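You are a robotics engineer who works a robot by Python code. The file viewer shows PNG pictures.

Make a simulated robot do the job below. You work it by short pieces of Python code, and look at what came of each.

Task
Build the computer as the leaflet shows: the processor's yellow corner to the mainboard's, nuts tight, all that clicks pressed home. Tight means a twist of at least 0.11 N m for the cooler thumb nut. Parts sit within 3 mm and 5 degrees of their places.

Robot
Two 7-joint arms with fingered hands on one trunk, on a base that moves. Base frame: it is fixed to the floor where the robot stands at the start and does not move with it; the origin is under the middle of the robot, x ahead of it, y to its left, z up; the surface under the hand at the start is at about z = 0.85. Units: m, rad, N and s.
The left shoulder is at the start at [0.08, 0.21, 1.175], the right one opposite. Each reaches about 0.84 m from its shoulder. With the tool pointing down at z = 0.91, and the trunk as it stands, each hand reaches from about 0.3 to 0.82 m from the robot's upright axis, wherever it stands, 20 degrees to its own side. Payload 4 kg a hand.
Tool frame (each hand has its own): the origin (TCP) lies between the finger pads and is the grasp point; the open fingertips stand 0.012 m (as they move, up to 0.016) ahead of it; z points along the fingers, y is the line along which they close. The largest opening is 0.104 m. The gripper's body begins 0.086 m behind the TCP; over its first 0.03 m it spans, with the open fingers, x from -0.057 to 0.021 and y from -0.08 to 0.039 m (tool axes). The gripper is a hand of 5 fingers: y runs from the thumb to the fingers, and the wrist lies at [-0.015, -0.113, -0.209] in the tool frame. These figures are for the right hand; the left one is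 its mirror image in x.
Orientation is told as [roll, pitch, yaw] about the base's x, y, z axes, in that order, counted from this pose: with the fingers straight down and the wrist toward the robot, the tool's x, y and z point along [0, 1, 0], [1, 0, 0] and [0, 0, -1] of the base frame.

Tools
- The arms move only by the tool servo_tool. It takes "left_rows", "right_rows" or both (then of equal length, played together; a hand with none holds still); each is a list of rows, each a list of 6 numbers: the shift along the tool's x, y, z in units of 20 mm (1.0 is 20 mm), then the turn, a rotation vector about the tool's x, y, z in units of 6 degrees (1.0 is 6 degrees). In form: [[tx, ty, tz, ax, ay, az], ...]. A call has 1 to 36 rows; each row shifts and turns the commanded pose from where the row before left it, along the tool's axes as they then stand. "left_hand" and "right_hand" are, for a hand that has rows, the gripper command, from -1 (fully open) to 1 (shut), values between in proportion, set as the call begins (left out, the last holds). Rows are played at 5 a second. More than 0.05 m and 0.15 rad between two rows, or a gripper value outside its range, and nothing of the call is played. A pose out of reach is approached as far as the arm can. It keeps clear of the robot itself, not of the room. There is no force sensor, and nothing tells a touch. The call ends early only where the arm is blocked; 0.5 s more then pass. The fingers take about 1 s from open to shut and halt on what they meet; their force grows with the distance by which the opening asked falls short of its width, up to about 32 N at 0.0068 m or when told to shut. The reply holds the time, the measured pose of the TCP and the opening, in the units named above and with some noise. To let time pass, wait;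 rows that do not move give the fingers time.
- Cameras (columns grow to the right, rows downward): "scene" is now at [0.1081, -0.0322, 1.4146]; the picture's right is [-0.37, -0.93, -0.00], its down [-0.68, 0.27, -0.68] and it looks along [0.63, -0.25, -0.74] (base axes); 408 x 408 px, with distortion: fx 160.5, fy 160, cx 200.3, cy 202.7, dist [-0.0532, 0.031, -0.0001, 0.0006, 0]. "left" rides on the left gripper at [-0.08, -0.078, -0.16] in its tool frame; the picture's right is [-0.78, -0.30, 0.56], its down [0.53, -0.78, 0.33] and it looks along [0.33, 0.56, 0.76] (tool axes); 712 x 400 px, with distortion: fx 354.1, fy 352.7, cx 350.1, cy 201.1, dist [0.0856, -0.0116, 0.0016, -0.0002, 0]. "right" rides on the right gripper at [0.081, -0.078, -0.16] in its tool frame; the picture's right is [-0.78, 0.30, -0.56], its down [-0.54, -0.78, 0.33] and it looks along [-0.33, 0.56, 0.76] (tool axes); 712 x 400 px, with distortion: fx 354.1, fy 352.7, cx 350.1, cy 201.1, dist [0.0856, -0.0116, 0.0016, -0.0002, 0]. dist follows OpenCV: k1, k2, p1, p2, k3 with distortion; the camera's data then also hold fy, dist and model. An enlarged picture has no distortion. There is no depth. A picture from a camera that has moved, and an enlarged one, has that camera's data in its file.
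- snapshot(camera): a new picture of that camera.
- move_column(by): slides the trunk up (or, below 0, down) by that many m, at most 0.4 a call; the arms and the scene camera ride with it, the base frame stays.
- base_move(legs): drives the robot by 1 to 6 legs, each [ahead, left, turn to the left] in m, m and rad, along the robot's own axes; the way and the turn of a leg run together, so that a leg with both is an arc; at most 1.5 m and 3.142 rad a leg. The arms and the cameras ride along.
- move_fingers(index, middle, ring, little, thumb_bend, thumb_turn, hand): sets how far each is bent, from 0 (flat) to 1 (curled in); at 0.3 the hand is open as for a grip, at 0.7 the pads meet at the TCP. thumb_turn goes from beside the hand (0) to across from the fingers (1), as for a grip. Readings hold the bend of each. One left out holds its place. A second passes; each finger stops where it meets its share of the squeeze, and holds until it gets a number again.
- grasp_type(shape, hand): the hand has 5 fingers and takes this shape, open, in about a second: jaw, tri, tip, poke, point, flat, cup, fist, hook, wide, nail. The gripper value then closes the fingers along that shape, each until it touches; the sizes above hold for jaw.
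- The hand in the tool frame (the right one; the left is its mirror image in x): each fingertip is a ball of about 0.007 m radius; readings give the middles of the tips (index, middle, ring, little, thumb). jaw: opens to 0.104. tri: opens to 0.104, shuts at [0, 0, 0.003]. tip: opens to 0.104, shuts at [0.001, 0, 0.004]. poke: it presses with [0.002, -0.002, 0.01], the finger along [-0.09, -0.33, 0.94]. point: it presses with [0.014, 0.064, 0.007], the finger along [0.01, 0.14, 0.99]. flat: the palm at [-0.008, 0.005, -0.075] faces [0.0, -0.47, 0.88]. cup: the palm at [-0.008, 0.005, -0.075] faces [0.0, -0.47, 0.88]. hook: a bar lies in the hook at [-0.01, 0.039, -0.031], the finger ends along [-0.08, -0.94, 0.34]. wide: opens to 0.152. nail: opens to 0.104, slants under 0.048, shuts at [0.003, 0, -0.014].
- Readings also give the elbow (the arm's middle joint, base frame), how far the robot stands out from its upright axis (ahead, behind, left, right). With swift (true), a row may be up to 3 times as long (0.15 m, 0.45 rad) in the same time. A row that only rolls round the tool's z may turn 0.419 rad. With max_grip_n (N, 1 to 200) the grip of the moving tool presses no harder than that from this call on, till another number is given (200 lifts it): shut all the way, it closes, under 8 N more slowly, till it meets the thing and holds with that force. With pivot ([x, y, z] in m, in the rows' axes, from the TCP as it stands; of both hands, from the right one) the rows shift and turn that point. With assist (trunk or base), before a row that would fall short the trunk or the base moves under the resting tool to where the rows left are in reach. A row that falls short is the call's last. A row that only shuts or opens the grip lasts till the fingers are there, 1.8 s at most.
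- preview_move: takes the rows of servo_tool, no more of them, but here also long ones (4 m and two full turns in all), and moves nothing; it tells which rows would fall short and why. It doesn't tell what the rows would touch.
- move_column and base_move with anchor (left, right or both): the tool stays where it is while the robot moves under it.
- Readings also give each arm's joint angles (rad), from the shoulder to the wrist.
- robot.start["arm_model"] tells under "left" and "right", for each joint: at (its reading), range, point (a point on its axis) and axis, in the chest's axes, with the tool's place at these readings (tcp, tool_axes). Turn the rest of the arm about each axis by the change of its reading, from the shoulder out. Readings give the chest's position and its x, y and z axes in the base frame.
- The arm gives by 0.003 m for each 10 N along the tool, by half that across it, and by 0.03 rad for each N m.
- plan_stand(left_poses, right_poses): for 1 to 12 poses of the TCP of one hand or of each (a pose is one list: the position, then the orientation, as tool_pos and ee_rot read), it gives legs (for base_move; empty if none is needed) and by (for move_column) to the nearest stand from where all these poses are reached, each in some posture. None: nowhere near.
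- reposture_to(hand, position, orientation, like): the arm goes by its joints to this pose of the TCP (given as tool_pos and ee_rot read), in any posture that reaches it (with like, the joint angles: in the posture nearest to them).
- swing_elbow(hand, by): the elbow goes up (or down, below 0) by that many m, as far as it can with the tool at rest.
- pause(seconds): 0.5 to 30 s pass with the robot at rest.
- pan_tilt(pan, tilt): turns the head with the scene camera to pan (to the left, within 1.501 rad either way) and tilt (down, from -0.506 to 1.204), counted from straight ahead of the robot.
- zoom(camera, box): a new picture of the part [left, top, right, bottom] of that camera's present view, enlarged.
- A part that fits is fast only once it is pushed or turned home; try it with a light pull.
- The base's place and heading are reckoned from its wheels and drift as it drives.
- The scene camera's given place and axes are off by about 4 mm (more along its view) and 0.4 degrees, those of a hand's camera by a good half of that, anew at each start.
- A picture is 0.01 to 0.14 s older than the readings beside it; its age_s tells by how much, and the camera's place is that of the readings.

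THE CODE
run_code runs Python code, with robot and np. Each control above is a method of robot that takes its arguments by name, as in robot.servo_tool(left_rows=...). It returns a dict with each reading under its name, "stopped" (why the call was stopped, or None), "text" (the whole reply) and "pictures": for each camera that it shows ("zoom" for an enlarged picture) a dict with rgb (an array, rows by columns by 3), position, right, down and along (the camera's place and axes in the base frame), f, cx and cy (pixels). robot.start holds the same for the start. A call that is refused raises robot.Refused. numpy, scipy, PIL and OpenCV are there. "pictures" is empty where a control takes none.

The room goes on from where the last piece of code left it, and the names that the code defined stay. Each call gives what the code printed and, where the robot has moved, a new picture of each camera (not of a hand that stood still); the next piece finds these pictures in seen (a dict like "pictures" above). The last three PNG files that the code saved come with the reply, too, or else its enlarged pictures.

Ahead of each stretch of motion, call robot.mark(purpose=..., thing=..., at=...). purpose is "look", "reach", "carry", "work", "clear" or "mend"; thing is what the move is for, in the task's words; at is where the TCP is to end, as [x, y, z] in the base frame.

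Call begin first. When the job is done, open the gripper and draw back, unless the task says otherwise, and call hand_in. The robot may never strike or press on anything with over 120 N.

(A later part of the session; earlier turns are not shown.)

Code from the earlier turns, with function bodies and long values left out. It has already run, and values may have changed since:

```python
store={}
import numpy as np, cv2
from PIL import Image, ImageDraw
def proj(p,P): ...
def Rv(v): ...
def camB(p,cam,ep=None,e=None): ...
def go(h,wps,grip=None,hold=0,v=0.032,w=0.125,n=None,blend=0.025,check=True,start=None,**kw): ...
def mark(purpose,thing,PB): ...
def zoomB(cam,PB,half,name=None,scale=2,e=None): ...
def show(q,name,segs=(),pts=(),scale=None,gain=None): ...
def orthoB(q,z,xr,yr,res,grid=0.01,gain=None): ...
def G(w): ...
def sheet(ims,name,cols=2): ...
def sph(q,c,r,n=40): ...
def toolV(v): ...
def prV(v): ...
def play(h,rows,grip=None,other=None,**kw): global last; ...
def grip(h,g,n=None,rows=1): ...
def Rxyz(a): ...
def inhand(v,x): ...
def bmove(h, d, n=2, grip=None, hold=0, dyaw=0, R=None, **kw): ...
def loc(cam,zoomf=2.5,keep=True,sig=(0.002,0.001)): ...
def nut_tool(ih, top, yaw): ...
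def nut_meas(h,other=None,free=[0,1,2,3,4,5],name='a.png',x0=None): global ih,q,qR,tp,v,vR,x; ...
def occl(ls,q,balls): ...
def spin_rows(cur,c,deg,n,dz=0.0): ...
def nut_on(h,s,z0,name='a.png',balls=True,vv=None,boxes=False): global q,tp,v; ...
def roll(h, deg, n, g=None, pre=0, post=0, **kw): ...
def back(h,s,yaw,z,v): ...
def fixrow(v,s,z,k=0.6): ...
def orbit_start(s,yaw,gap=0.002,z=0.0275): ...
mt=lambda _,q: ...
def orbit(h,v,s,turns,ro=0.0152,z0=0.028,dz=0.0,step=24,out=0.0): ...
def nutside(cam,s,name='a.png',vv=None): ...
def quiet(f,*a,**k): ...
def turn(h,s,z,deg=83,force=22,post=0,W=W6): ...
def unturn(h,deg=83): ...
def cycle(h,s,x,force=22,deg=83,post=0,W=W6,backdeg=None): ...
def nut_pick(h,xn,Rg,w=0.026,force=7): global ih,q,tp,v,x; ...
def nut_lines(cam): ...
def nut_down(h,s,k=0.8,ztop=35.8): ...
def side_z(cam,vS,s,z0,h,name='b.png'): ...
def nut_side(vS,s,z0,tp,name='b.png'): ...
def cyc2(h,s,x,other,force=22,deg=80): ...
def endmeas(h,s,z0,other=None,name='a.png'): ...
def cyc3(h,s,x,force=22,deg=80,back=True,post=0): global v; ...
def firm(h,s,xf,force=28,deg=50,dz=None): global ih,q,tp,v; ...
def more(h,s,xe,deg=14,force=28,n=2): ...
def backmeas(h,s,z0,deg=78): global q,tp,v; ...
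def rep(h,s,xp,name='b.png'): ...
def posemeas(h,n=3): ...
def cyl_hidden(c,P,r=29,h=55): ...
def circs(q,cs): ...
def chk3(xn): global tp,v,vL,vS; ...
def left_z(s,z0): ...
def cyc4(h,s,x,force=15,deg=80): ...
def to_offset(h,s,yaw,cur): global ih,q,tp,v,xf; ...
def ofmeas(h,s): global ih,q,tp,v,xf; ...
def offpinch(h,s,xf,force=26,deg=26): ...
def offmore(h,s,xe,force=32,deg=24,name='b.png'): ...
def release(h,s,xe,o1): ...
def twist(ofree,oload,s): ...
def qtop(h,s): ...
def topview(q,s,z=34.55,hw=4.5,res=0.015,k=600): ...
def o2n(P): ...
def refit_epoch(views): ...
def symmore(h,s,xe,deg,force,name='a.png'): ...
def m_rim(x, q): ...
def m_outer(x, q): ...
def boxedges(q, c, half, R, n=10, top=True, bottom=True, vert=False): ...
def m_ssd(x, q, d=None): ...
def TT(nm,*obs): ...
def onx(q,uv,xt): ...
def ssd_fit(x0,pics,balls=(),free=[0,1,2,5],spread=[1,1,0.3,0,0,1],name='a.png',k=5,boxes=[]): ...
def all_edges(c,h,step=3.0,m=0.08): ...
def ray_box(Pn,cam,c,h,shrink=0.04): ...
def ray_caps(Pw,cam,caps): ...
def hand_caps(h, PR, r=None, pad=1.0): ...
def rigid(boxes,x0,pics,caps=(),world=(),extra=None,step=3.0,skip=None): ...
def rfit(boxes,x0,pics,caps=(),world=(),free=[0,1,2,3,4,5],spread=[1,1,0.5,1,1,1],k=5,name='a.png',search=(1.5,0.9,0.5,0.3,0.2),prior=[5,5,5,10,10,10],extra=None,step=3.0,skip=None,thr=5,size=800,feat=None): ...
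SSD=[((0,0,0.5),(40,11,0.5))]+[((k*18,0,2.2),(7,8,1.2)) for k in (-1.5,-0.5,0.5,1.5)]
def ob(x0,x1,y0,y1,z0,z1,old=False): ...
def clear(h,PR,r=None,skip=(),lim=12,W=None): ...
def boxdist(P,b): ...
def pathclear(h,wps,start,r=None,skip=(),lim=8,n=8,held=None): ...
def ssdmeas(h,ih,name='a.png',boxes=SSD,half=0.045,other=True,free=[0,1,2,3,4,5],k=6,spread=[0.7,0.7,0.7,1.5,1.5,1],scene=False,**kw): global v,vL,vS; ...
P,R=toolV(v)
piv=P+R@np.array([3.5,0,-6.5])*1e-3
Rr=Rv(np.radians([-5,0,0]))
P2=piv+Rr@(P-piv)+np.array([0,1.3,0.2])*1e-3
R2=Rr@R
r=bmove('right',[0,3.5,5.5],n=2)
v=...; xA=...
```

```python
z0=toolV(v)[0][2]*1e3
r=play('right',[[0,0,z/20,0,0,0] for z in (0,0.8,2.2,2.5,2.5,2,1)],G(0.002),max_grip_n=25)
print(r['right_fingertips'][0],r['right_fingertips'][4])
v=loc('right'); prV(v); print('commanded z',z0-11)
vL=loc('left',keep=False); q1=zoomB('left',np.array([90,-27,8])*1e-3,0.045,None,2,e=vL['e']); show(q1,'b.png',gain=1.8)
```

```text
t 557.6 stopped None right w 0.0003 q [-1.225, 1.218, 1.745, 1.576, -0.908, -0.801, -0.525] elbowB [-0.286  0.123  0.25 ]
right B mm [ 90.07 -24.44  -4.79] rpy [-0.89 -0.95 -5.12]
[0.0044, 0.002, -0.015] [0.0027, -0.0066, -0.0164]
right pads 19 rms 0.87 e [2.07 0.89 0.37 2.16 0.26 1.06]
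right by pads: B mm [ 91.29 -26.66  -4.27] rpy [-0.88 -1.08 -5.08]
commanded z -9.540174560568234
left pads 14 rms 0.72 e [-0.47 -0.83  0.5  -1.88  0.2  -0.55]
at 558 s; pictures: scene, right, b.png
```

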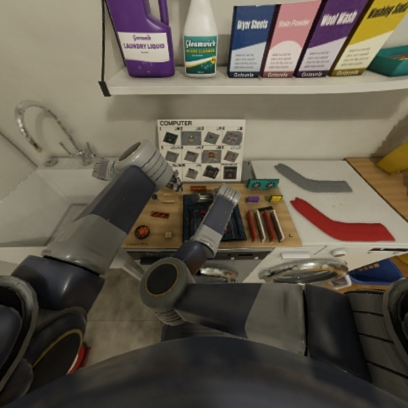

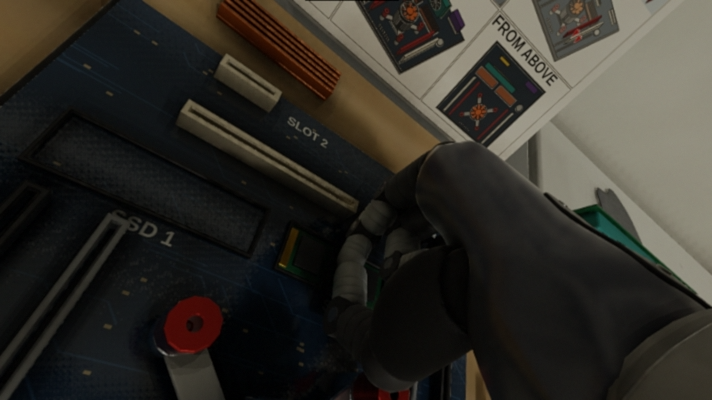

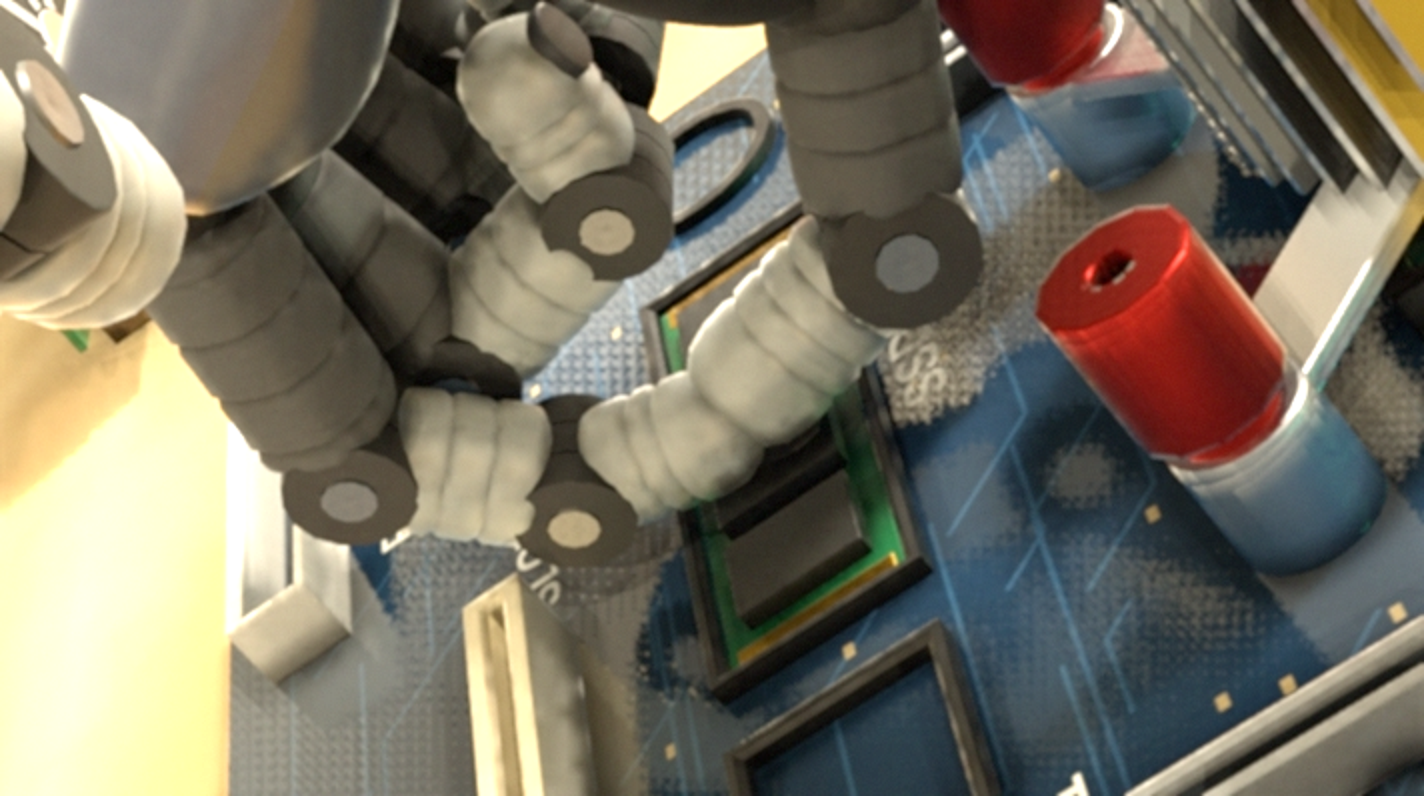

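```python
r=play('right',[[0,0,z/20,0,0,0] for z in (1.5,1.2,0,-3,-4.5,-3.2)])
r=play('right',[[0,0,z/20,0,0,0] for z in (0,0,1.2,1.5,0.5)],G(0.017),max_grip_n=4)
v=loc('right'); prV(v)
x0=np.array([90.1,-29.8,0,0,0,-89.4])
v,xA,_=ssdmeas('right',inhand(v,x0),k=3)
```

```text
t 559.1 stopped None right w 0.0003 q [-1.229, 1.225, 1.737, 1.583, -0.922, -0.813, -0.52] elbowB [-0.284  0.121  0.247]
right B mm [ 89.55 -23.27  -0.31] rpy [-0.96 -0.58 -4.88]
t 560.9 stopped None right w 0.0169 q [-1.227, 1.218, 1.74, 1.578, -0.916, -0.81, -0.52] elbowB [-0.287  0.124  0.242]
right B mm [ 89.07 -23.4   -4.63] rpy [-1.01 -0.58 -4.96]
right pads 19 rms 0.94 e [ 0.99  0.94  1.26  3.09 -0.35  1.55]
right by pads: B mm [ 91.08 -26.32  -3.79] rpy [-1.   -0.68 -5.  ]
right by pads: B mm [ 91.08 -26.32  -3.79] rpy [-1.   -0.67 -5.  ]
pred [ 90.1 -29.8   0.   -0.    0.  -89.4]
fit [ 90.29 -29.84   0.02   0.21   0.07 -89.19] sd [0.03 0.04 0.04 0.21 0.06 0.06] inl 168 of 240
in hand mm [-3.65 -0.43 -3.76] rot [ -0.36   1.13 -84.19]
at 561 s; pictures: scene, right, a.png
```

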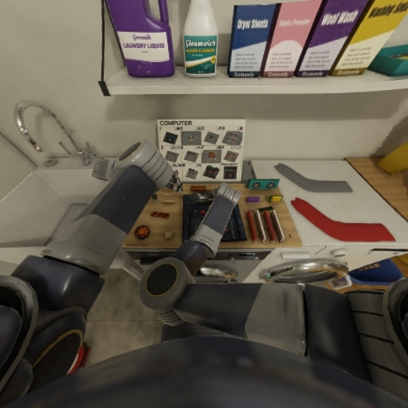

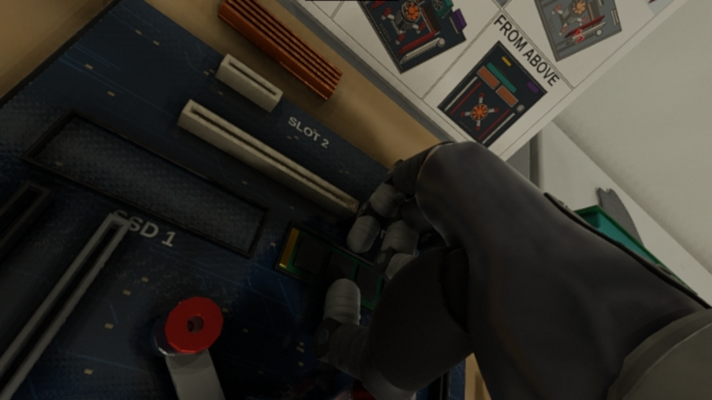

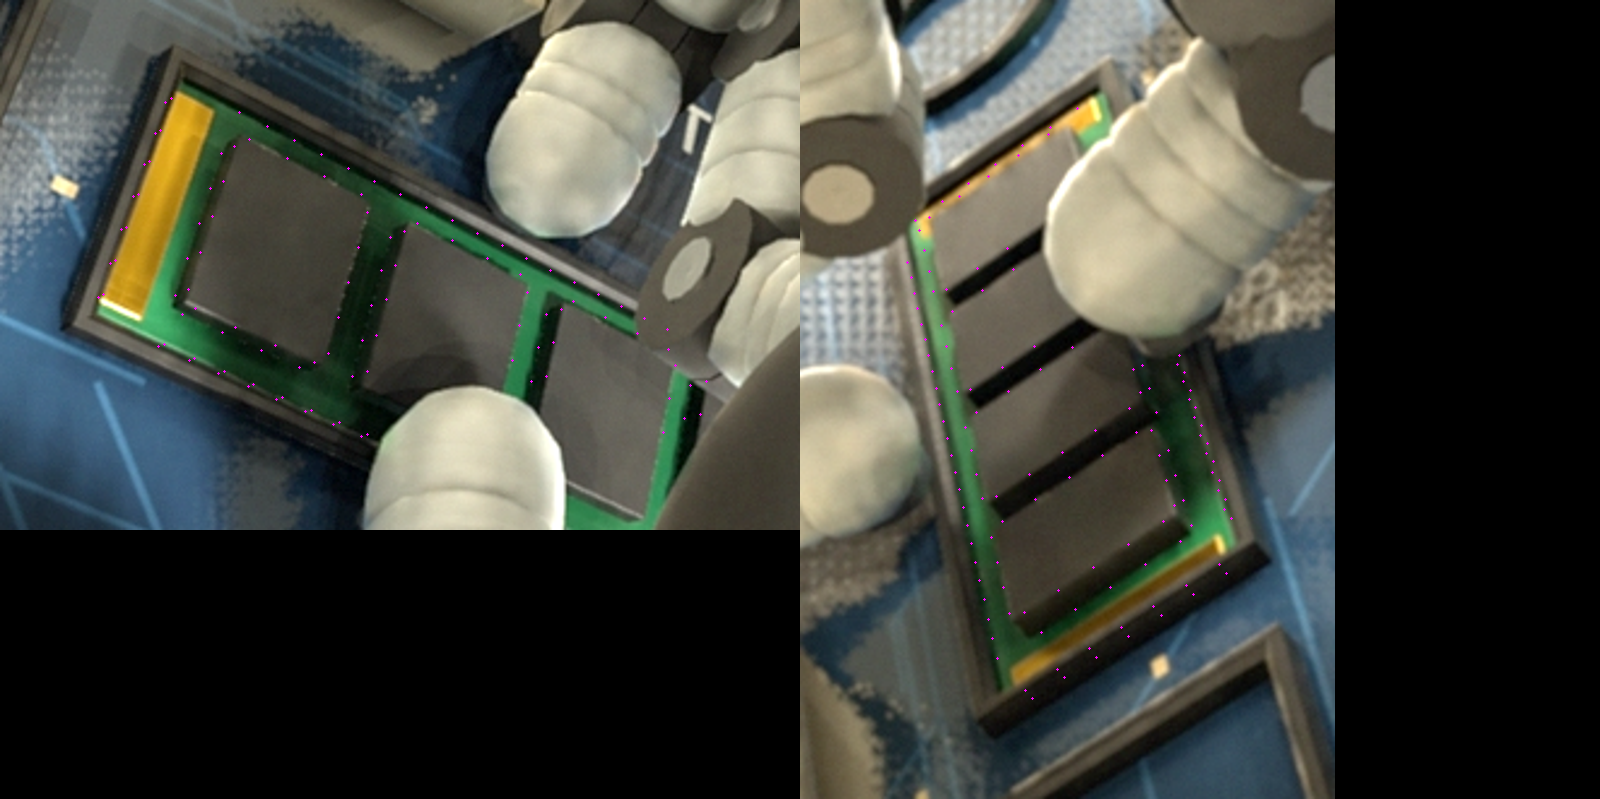

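```python
r=play('right',[[0,0,0.04,0,0,0]])
r=grip('right',G(0.004),4,rows=2)
v,xA,ih_=ssdmeas('right',inhand(v,xA),k=2,name=None)
r=play('right',[[0,0,-z/20,0,0,0] for z in (1.2,1.3)])
print(r['right_fingertips'][0],r['right_fingertips'][4])
v,xA,ih_=ssdmeas('right',inhand(v,xA+[0,0,-1.2,0,0,0]),k=8)
```

```text
t 561.3 stopped None right w 0.017 q [-1.223, 1.229, 1.752, 1.578, -0.916, -0.799, -0.531] elbowB [-0.286  0.122  0.251]
right B mm [ 89.12 -23.54  -4.93] rpy [-0.94 -0.58 -4.99]
t 566.7 stopped None right w 0.0108 q [-1.225, 1.227, 1.752, 1.578, -0.916, -0.799, -0.532] elbowB [-0.286  0.123  0.248]
right B mm [ 88.94 -23.13  -3.61] rpy [-1.01 -0.52 -4.9 ]
   tips [0.0034, 0.0116, -0.0147] [-0.0094, -0.0029, -0.0552] [0.0023, -0.0119, -0.0157]
right by pads: B mm [ 90.24 -26.6   -4.65] rpy [-0.97 -0.67 -4.99]
pred [ 89.46 -30.12  -0.84   0.21   0.09 -89.18]
fit [ 91.56 -31.46  -1.95  -1.93  -2.45 -90.64] sd [0.04 0.05 0.05 0.27 0.07 0.08] inl 117 of 221
in hand mm [-4.77  1.76 -2.6 ] rot [ -2.52  -1.42 -85.62]
t 571.0 stopped None right w 0.0108 q [-1.227, 1.23, 1.751, 1.578, -0.92, -0.801, -0.529] elbowB [-0.286  0.124  0.251]
right B mm [ 89.25 -24.65  -2.83] rpy [-0.98 -0.62 -4.95]
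[0.0034, 0.0116, -0.0147] [0.0023, -0.0119, -0.0157]
right by pads: B mm [ 90.47 -26.28  -2.89] rpy [-1.01 -0.66 -5.01]
pred [ 91.78 -31.14  -1.39  -1.94  -2.48 -90.66]
fit [ 91.7  -31.66  -1.42  -5.84  -2.67 -90.83] sd [0.04 0.06 0.06 0.26 0.07 0.08] inl 110 of 222
in hand mm [-5.27  1.72 -1.36] rot [ -6.42  -1.61 -85.79]
at 574 s; pictures: scene, right, a.png
```

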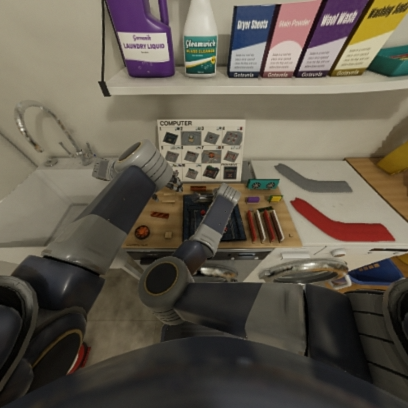

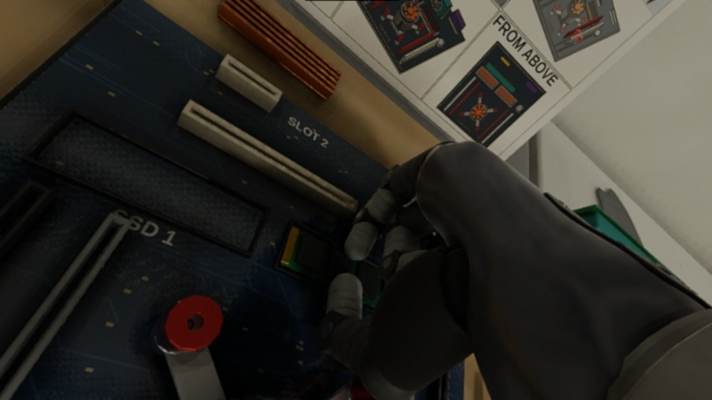

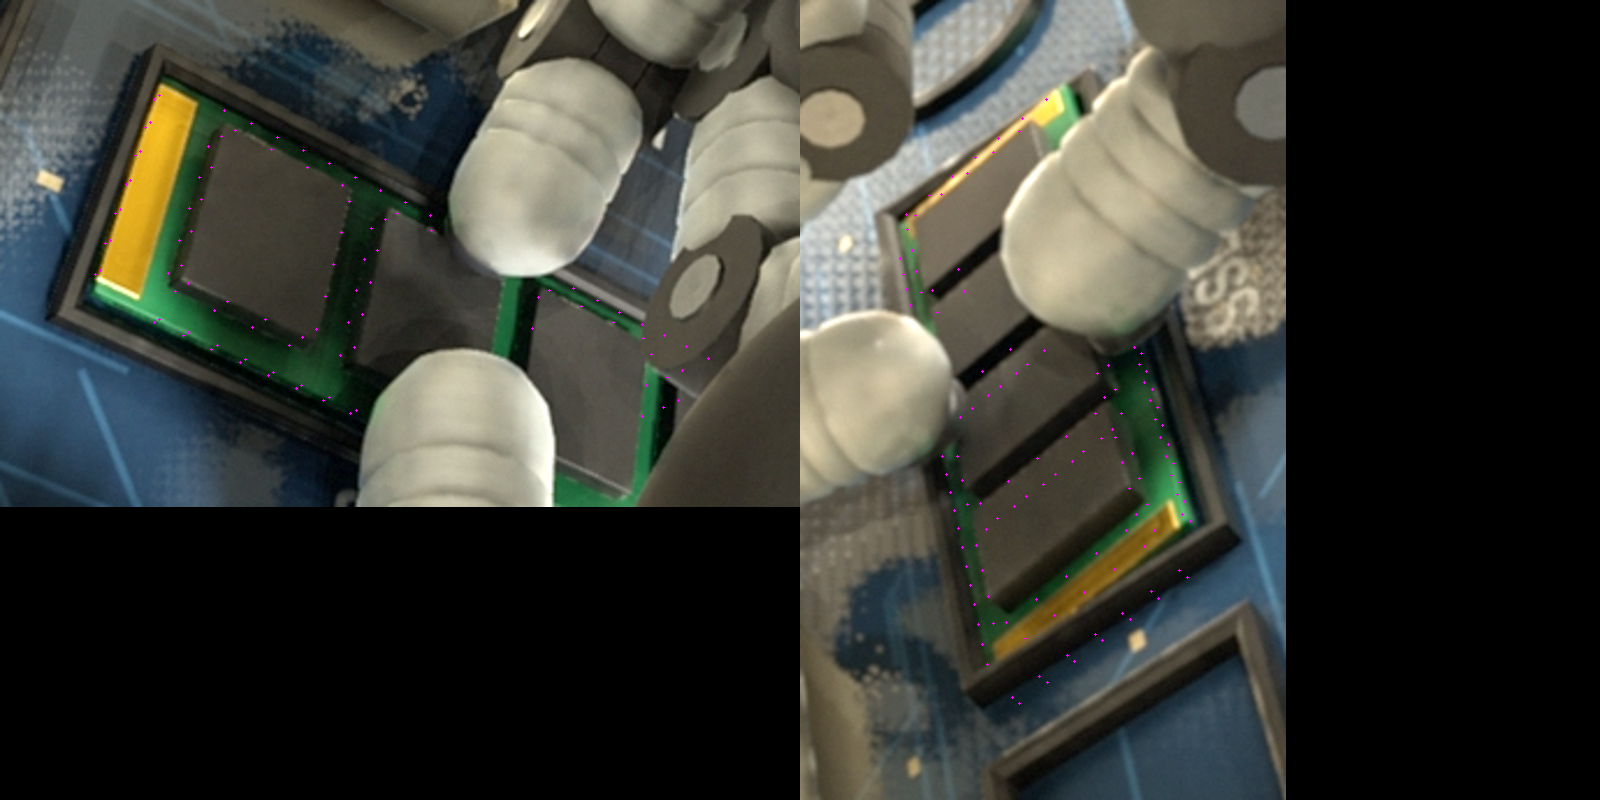

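```python
r=play('right',[[0,0,0.05,0,0,0],[0,0,0.03,0,0,0]])
r=play('right',[[0,0,0,0,0,0],[0,0,0,0,0,0],[0.02,0,-0.1,0,0,0],[0.02,0,-0.15,0,0,0]],G(0.017))
v=loc('right')
v,xA,_=ssdmeas('right',inhand(v,np.array([90.1,-29.8,0,0,0,-89.4])),k=3,name='c.png')
r=robot.zoom(camera='scene',box=[152,115,252,190]); a=r['pictures']['zoom']['rgb']; Image.fromarray(a).resize((a.shape[1]*3,a.shape[0]*3),Image.LANCZOS).save('a.png')
r=robot.zoom(camera='scene',box=[155,138,195,178]); a=r['pictures']['zoom']['rgb']; Image.fromarray(a).resize((a.shape[1]*2,a.shape[0]*2),Image.LANCZOS).save('b.png')
```

```text
t 576.2 stopped None right w 0.0105 q [-1.225, 1.227, 1.751, 1.576, -0.92, -0.799, -0.527] elbowB [-0.287  0.12   0.246]
right B mm [ 88.37 -25.23  -3.74] rpy [-1.01 -0.64 -4.97]
t 578.1 stopped None right w 0.0183 q [-1.227, 1.236, 1.742, 1.583, -0.93, -0.808, -0.524] elbowB [-0.288  0.121  0.252]
right B mm [ 89.23 -22.98   0.72] rpy [-0.98 -0.57 -4.98]
right pads 19 rms 1.04 e [1.65 1.82 1.11 1.8  0.12 2.52]
right by pads: B mm [ 91.25 -25.57   0.04] rpy [-1.   -0.73 -5.01]
pred [ 90.1  -29.8   -0.01   0.     0.   -89.4 ]
fit [ 90.52 -29.8    0.04   0.39   0.09 -89.38] sd [0.03 0.04 0.05 0.24 0.08 0.07] inl 181 of 246
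in hand mm [-4.28 -0.36  0.08] rot [ -0.23   1.16 -84.37]
at 578 s; pictures: scene, right, c.png, a.png, b.png
```

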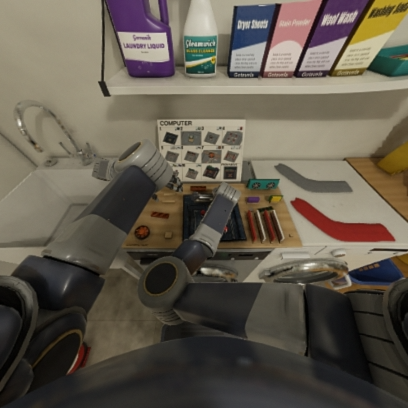

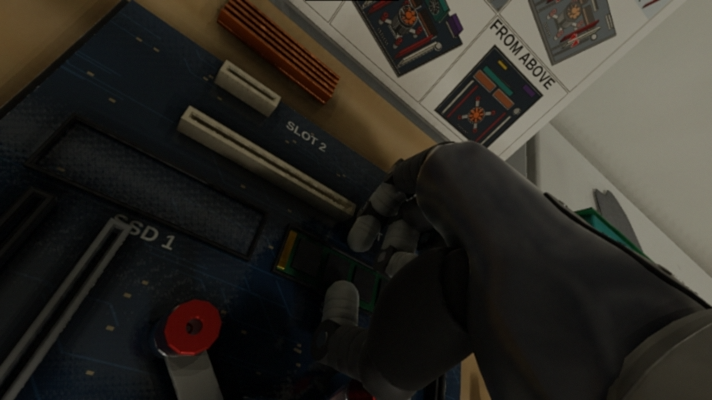

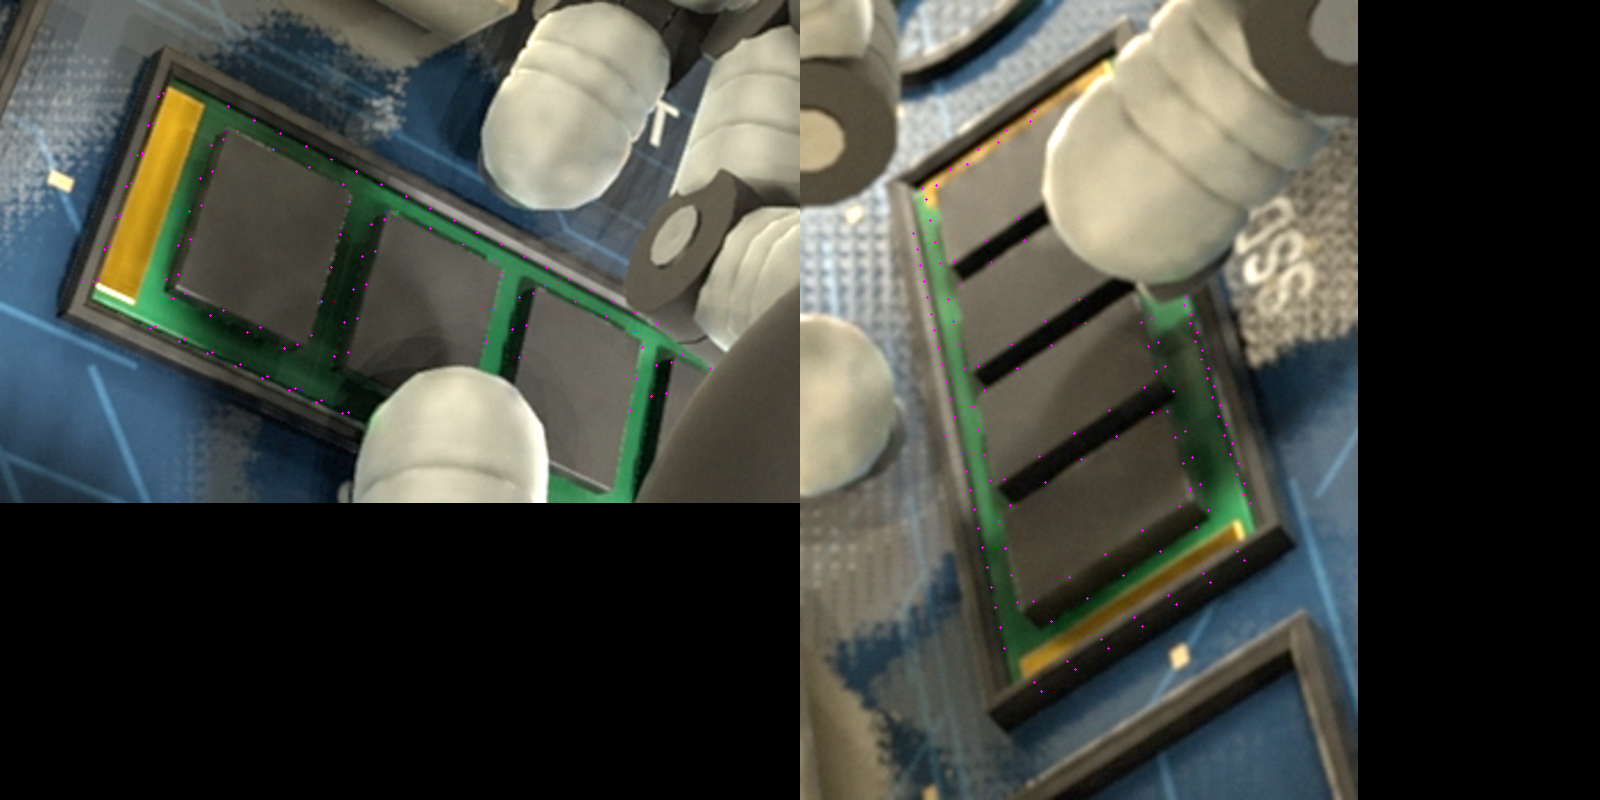

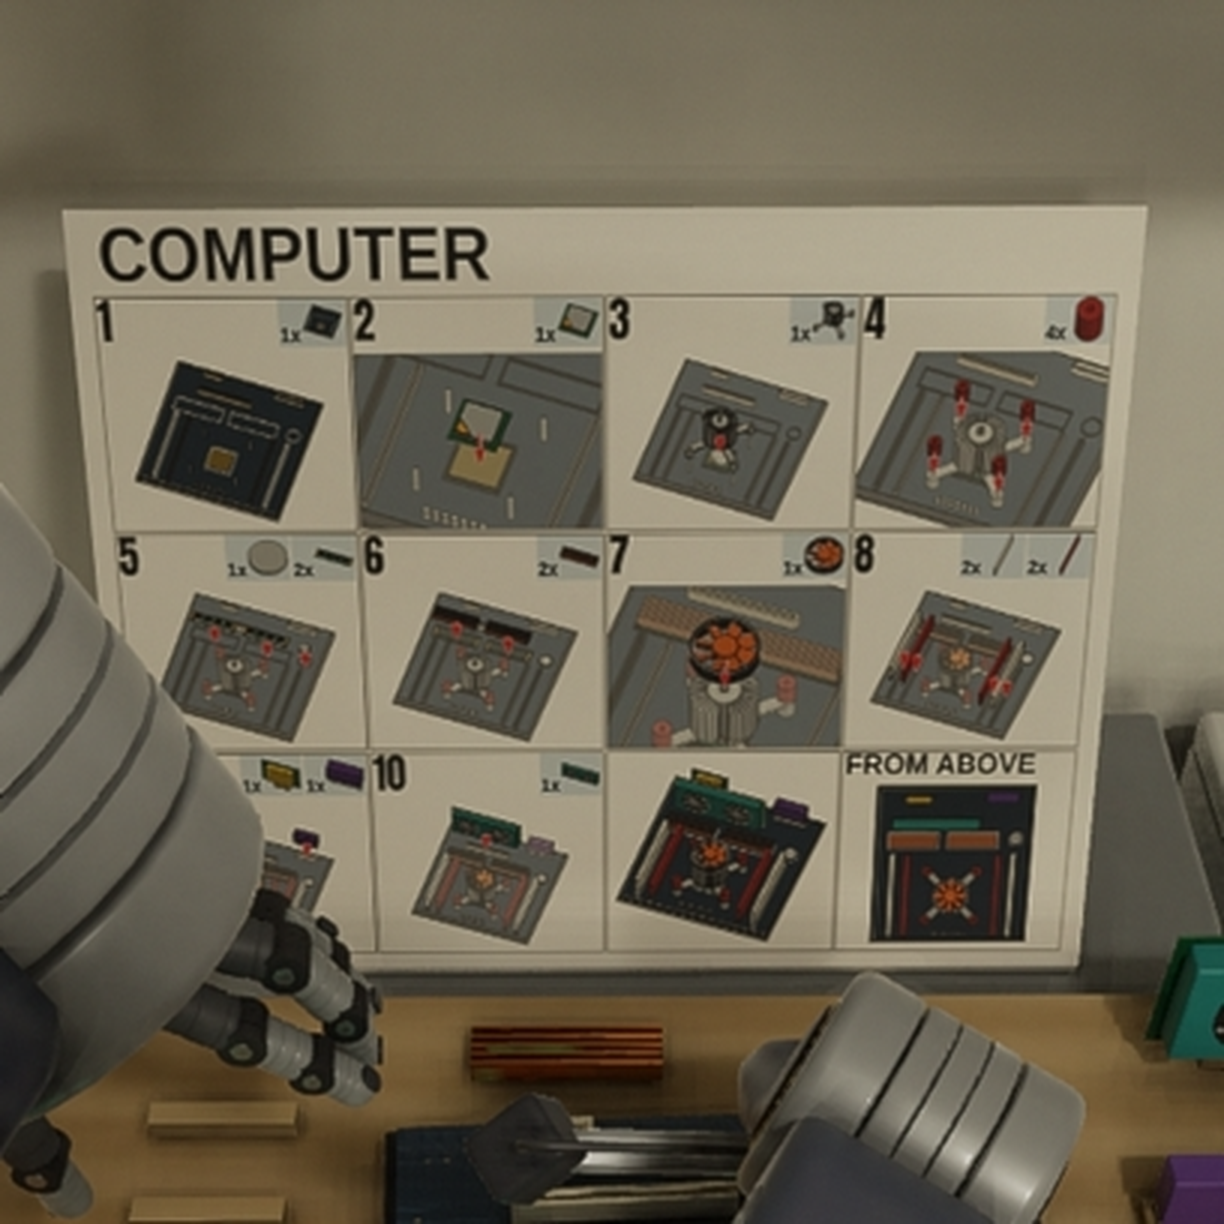

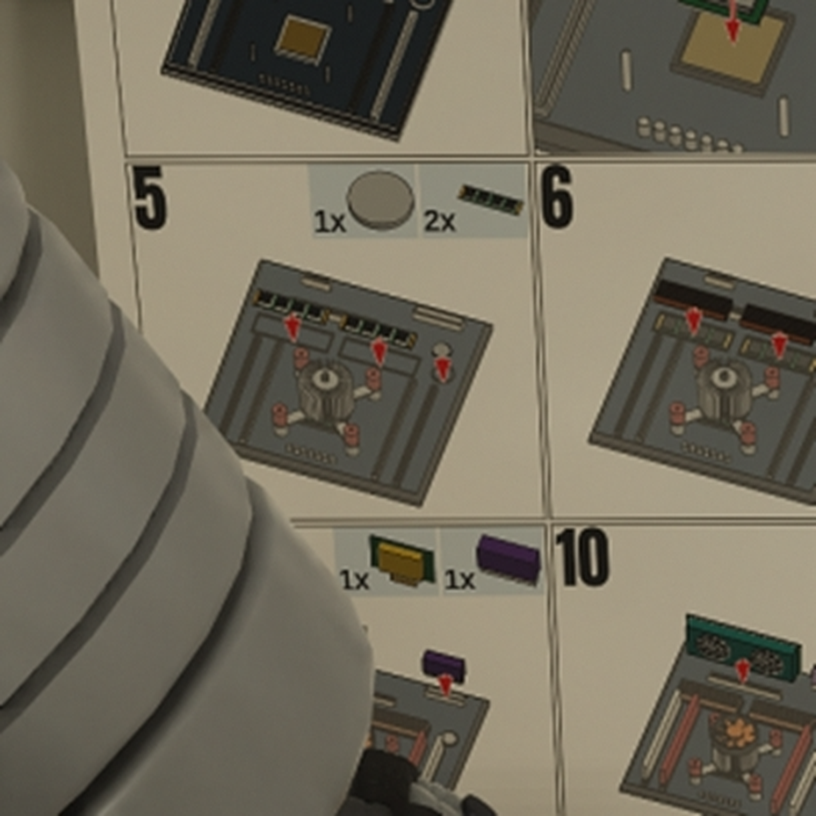

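```python
def drawcaps(q,caps,name=None,gain=1.8,scale=2,idx=None):
    a=(255*np.clip(q['rgb']*gain/255.,0,1)**0.8).astype(np.uint8); im=Image.fromarray(a).resize((a.shape[1]*scale,a.shape[0]*scale),Image.LANCZOS); d=ImageDraw.Draw(im)
    for i,(a_,b_,rr) in enumerate(caps):
        if idx is not None and i not in idx: continue
        for c in (a_,b_):
            if (c*1e-3-q['position'])@q['along']<0.03: continue
            L=np.vstack(sph(q,c,rr,40)) if False else None
            n=c-q['position']*1e3; D=np.linalg.norm(n); n/=D; u=np.cross(n,[0,0,1.]); u/=np.linalg.norm(u); w=np.cross(n,u); t=np.linspace(0,6.283,40)
            Pp=c+rr*D/np.sqrt(D*D-rr*rr)*(np.cos(t)[:,None]*u+np.sin(t)[:,None]*w)
            uv=(proj(q,Pp*1e-3)+0.5)*scale; d.line([tuple(p) for p in uv],fill=[(255,0,255),(0,255,0),(0,255,255),(255,255,0)][i%4],width=1)
    if name: im.save(name)
    return im
caps=hand_caps('right',toolV(v),pad=0); P,R=toolV(v)
vL=loc('left',keep=False); vS=loc('scene',keep=False)
ql=zoomB('left',P+R@[0,-0.01,-0.05],0.09,None,2,e=vL['e']); drawcaps(ql,caps,'a.png')
drawcaps(camB(v['full'],'right',v['ep'],v['e']),caps,'b.png')
qs=zoomB('scene',P+R@[0,-0.01,-0.05],0.09,None,2,e=vS['e']); drawcaps(qs,caps,'c.png')
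```

```text
left pads 15 rms 0.69 e [ 1.49 -0.25  1.52 -1.09  0.35  0.52]
scene pads 16 rms 0.31 e [ 0.79 -0.12  0.38 -0.06 -0.51  1.06]
at 578 s; pictures: a.png, b.png, c.png
```

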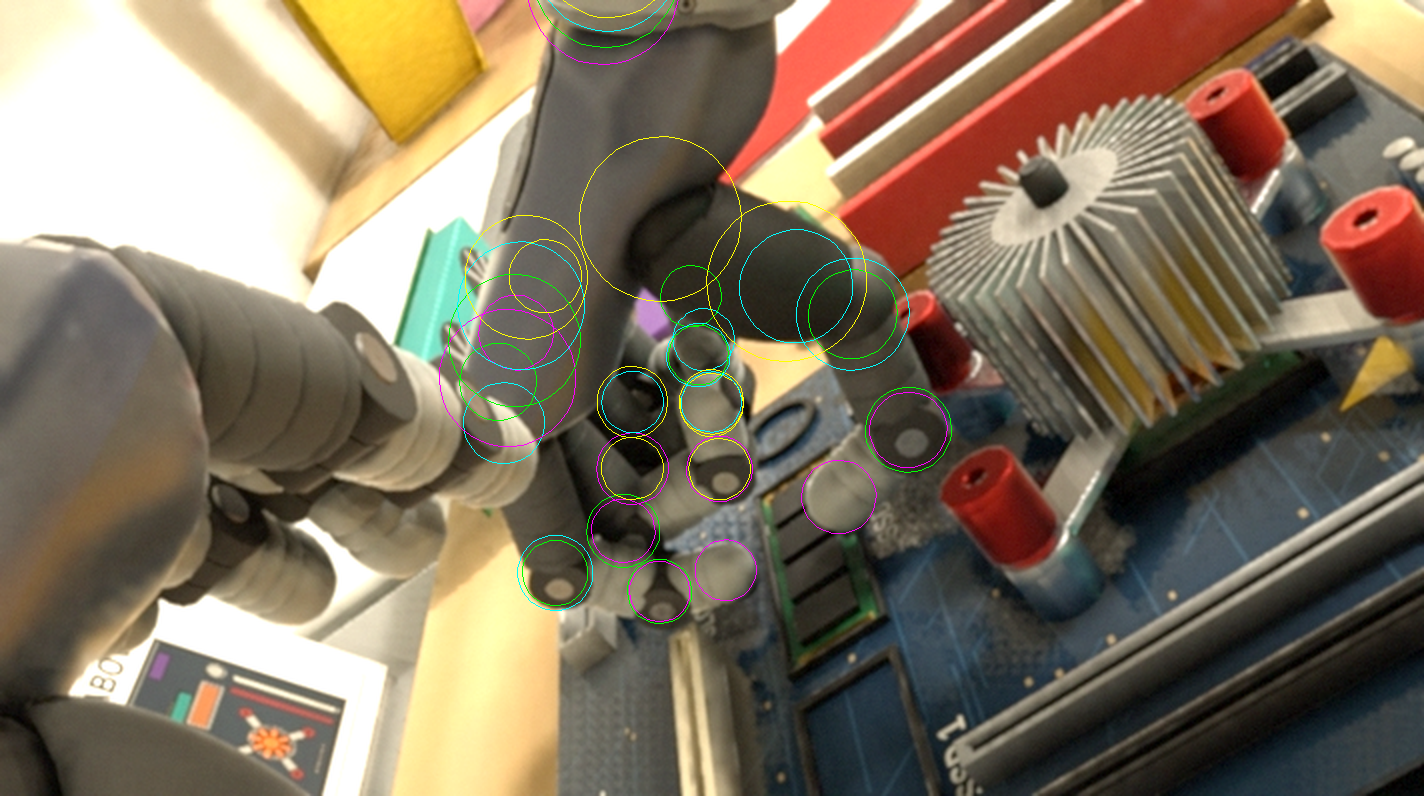

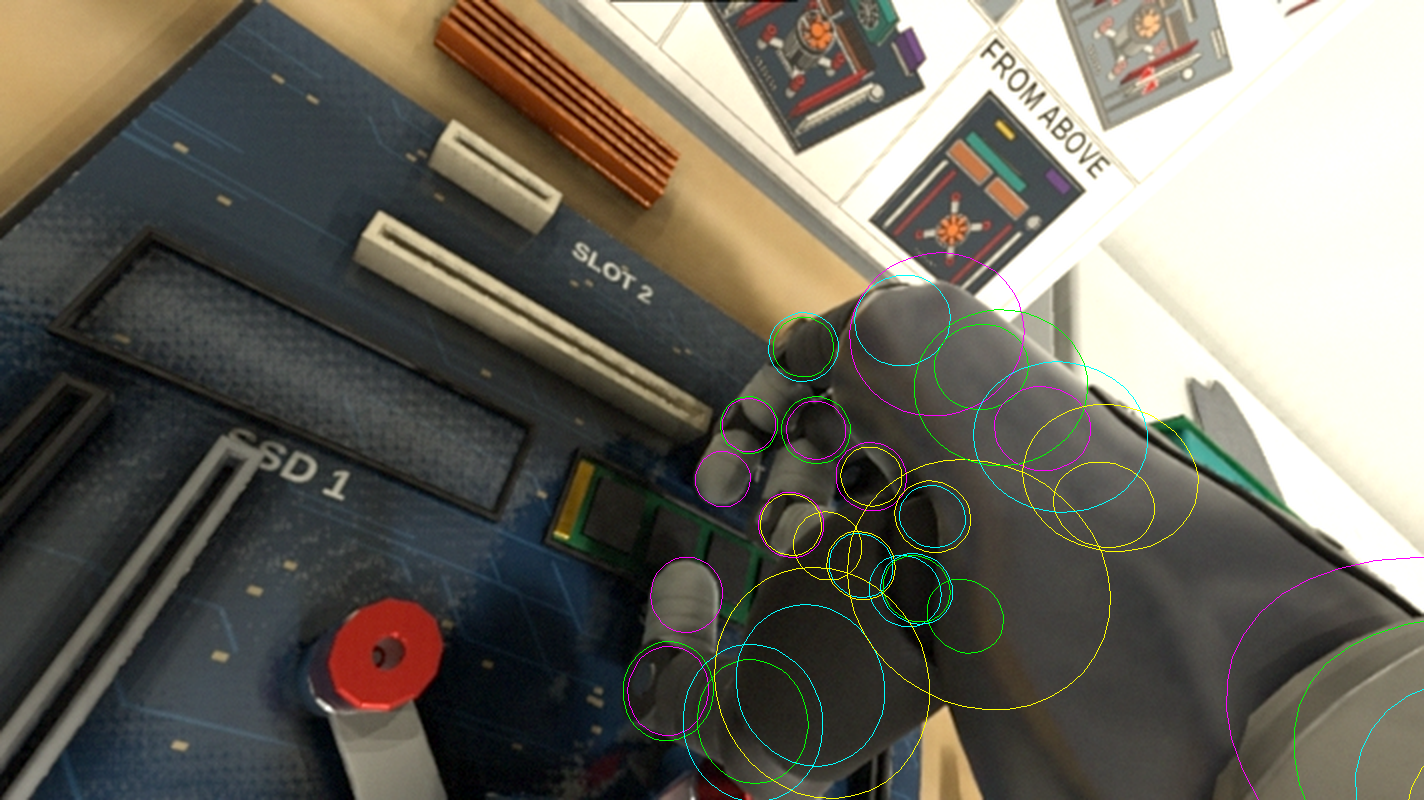

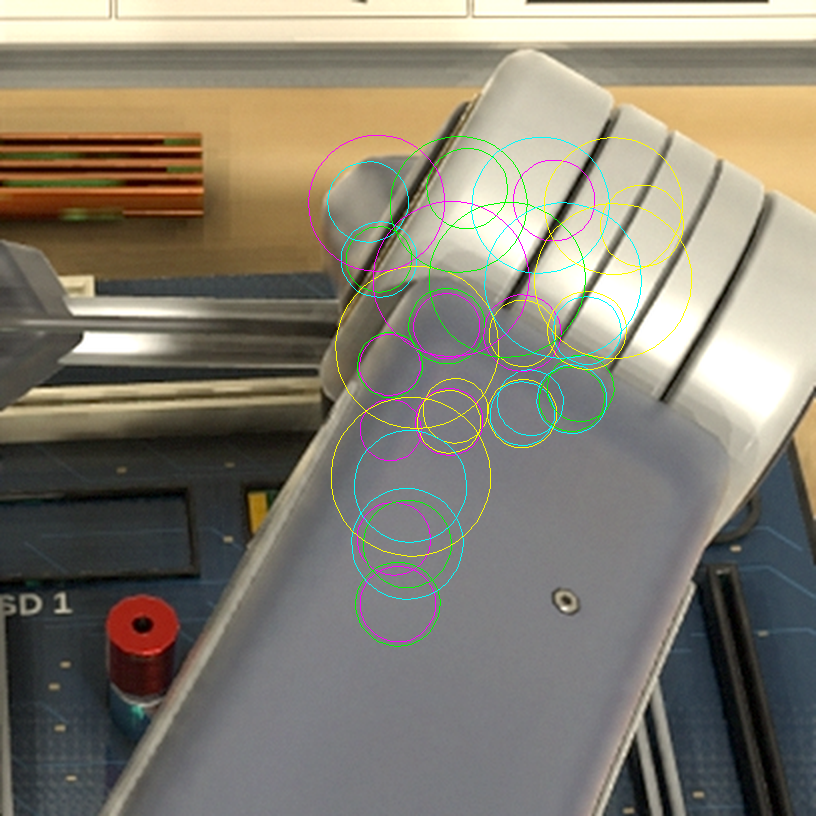

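```python
qs=zoomB('scene',np.array([80,-230,-10])*1e-3,0.085,None,2,e=vS['e'])
orthoB(qs,-0.0145,(-0.0,0.17),(-0.33,-0.14),0.0002,gain=1.6).save('a.png')
ql=zoomB('left',np.array([75,-220,-10])*1e-3,0.06,None,2,e=vL['e']); show(ql,'b.png',gain=1.5)
print([k for k in store.keys()])
xB=rfit(SSD,[73,-249,-15.9,0,0,-80.8],[qs],free=[0,1,5],spread=[2,2,0,0,0,2],k=10,name='c.png',search=(3,1.5,0.9,0.5))
```

```text
['s_board', 's_right', 's_left', 'l1', 'l2', 'r1', 'r2', 'r3', 's_all', 's_shelf', 's_floor', 'l3', 'l4', 'leaf1', 'leaf2', 'leaf3', 'L_n3', 'S_n3', 'R_bat']
fit [  74.43 -250.39  -15.9     0.      0.    -80.76] sd [0.04 0.04 0.1 ] inl 171 of 201
at 578 s; pictures: a.png, b.png, c.png
```

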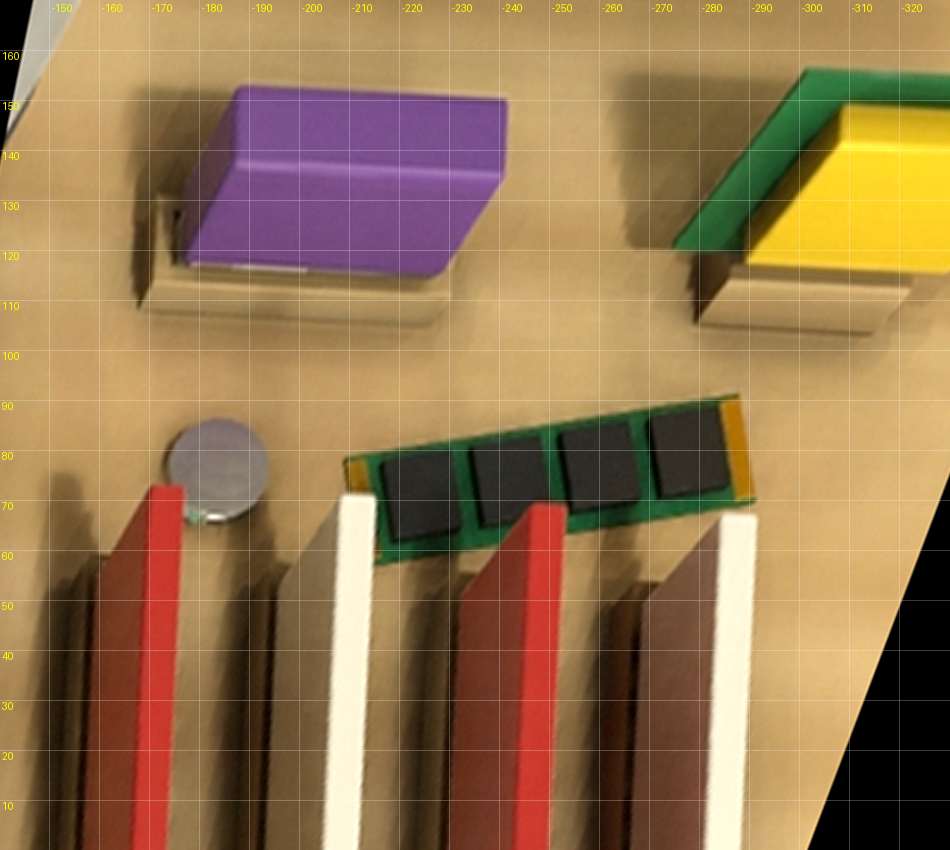

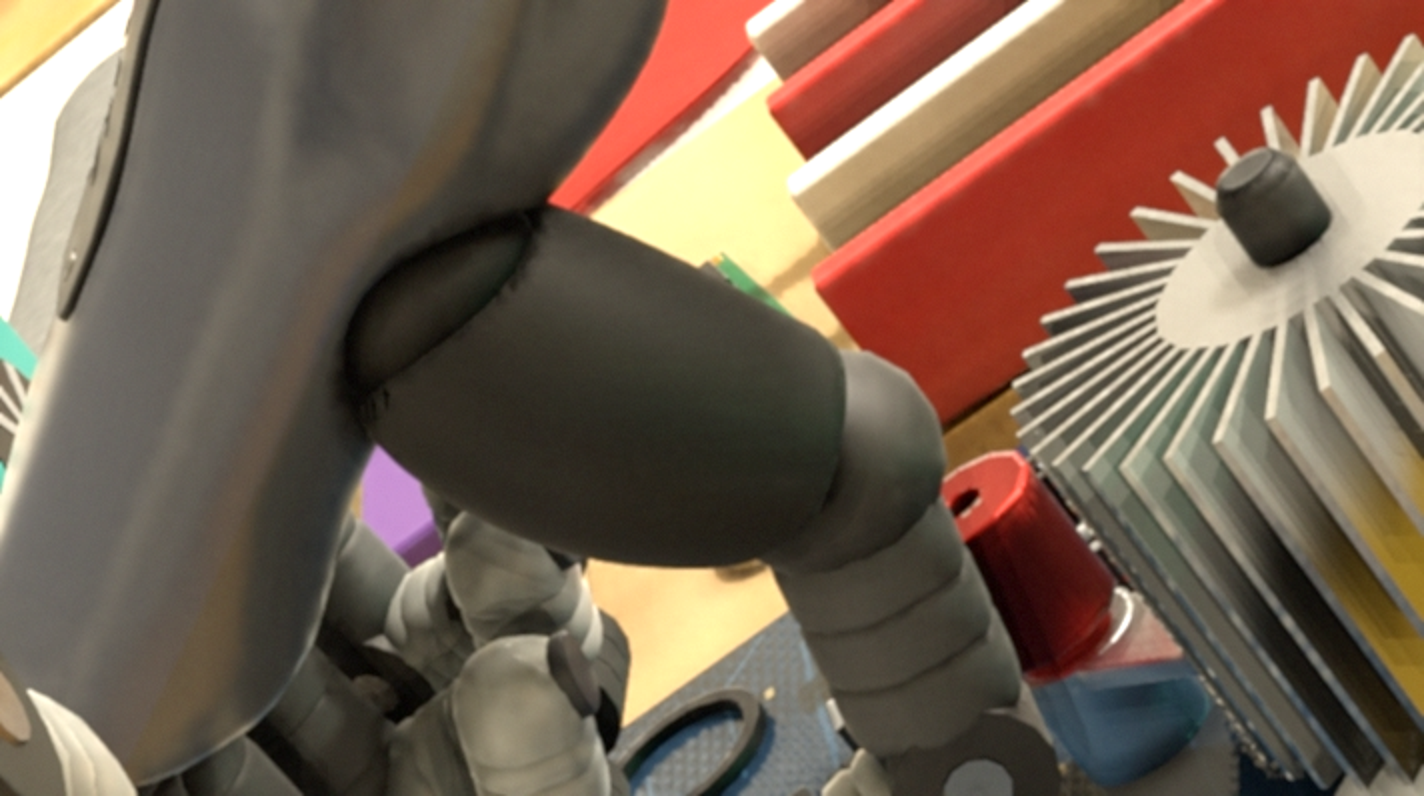

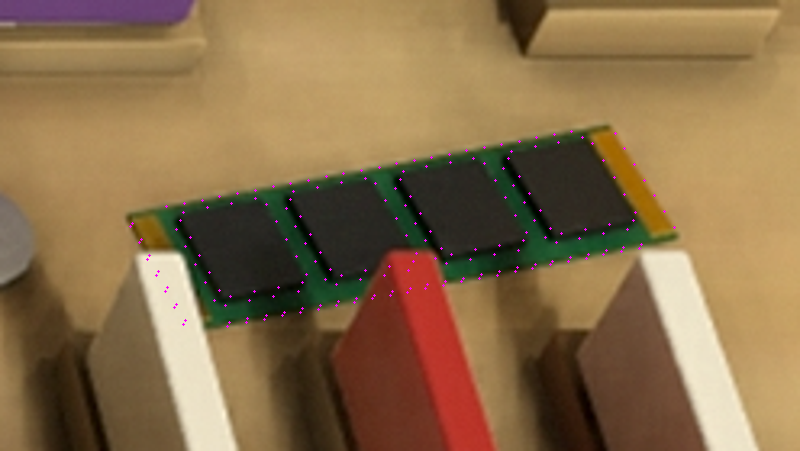

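```python
qs2=zoomB('scene',np.array([-10,-215,5])*1e-3,0.085,None,2,e=vS['e'])
qs3=zoomB('scene',np.array([150,-270,15])*1e-3,0.09,None,2,e=vS['e'])
store['S_ram']=qs2; store['S_cards']=qs3; store['S_mid']=qs
orthoB(qs2,0.022,(-0.1,0.08),(-0.30,-0.13),0.0002,gain=1.4).save('a.png')
sheet([orthoB(qs,0.0195,(0.09,0.15),(-0.24,-0.16),0.0001,gain=1.4),orthoB(qs3,0.0363,(0.08,0.14),(-0.34,-0.26),0.0001,gain=1.4)],'b.png')
show(qs3,'c.png',gain=1.4)
```

```text
at 578 s; pictures: a.png, b.png, c.png
```

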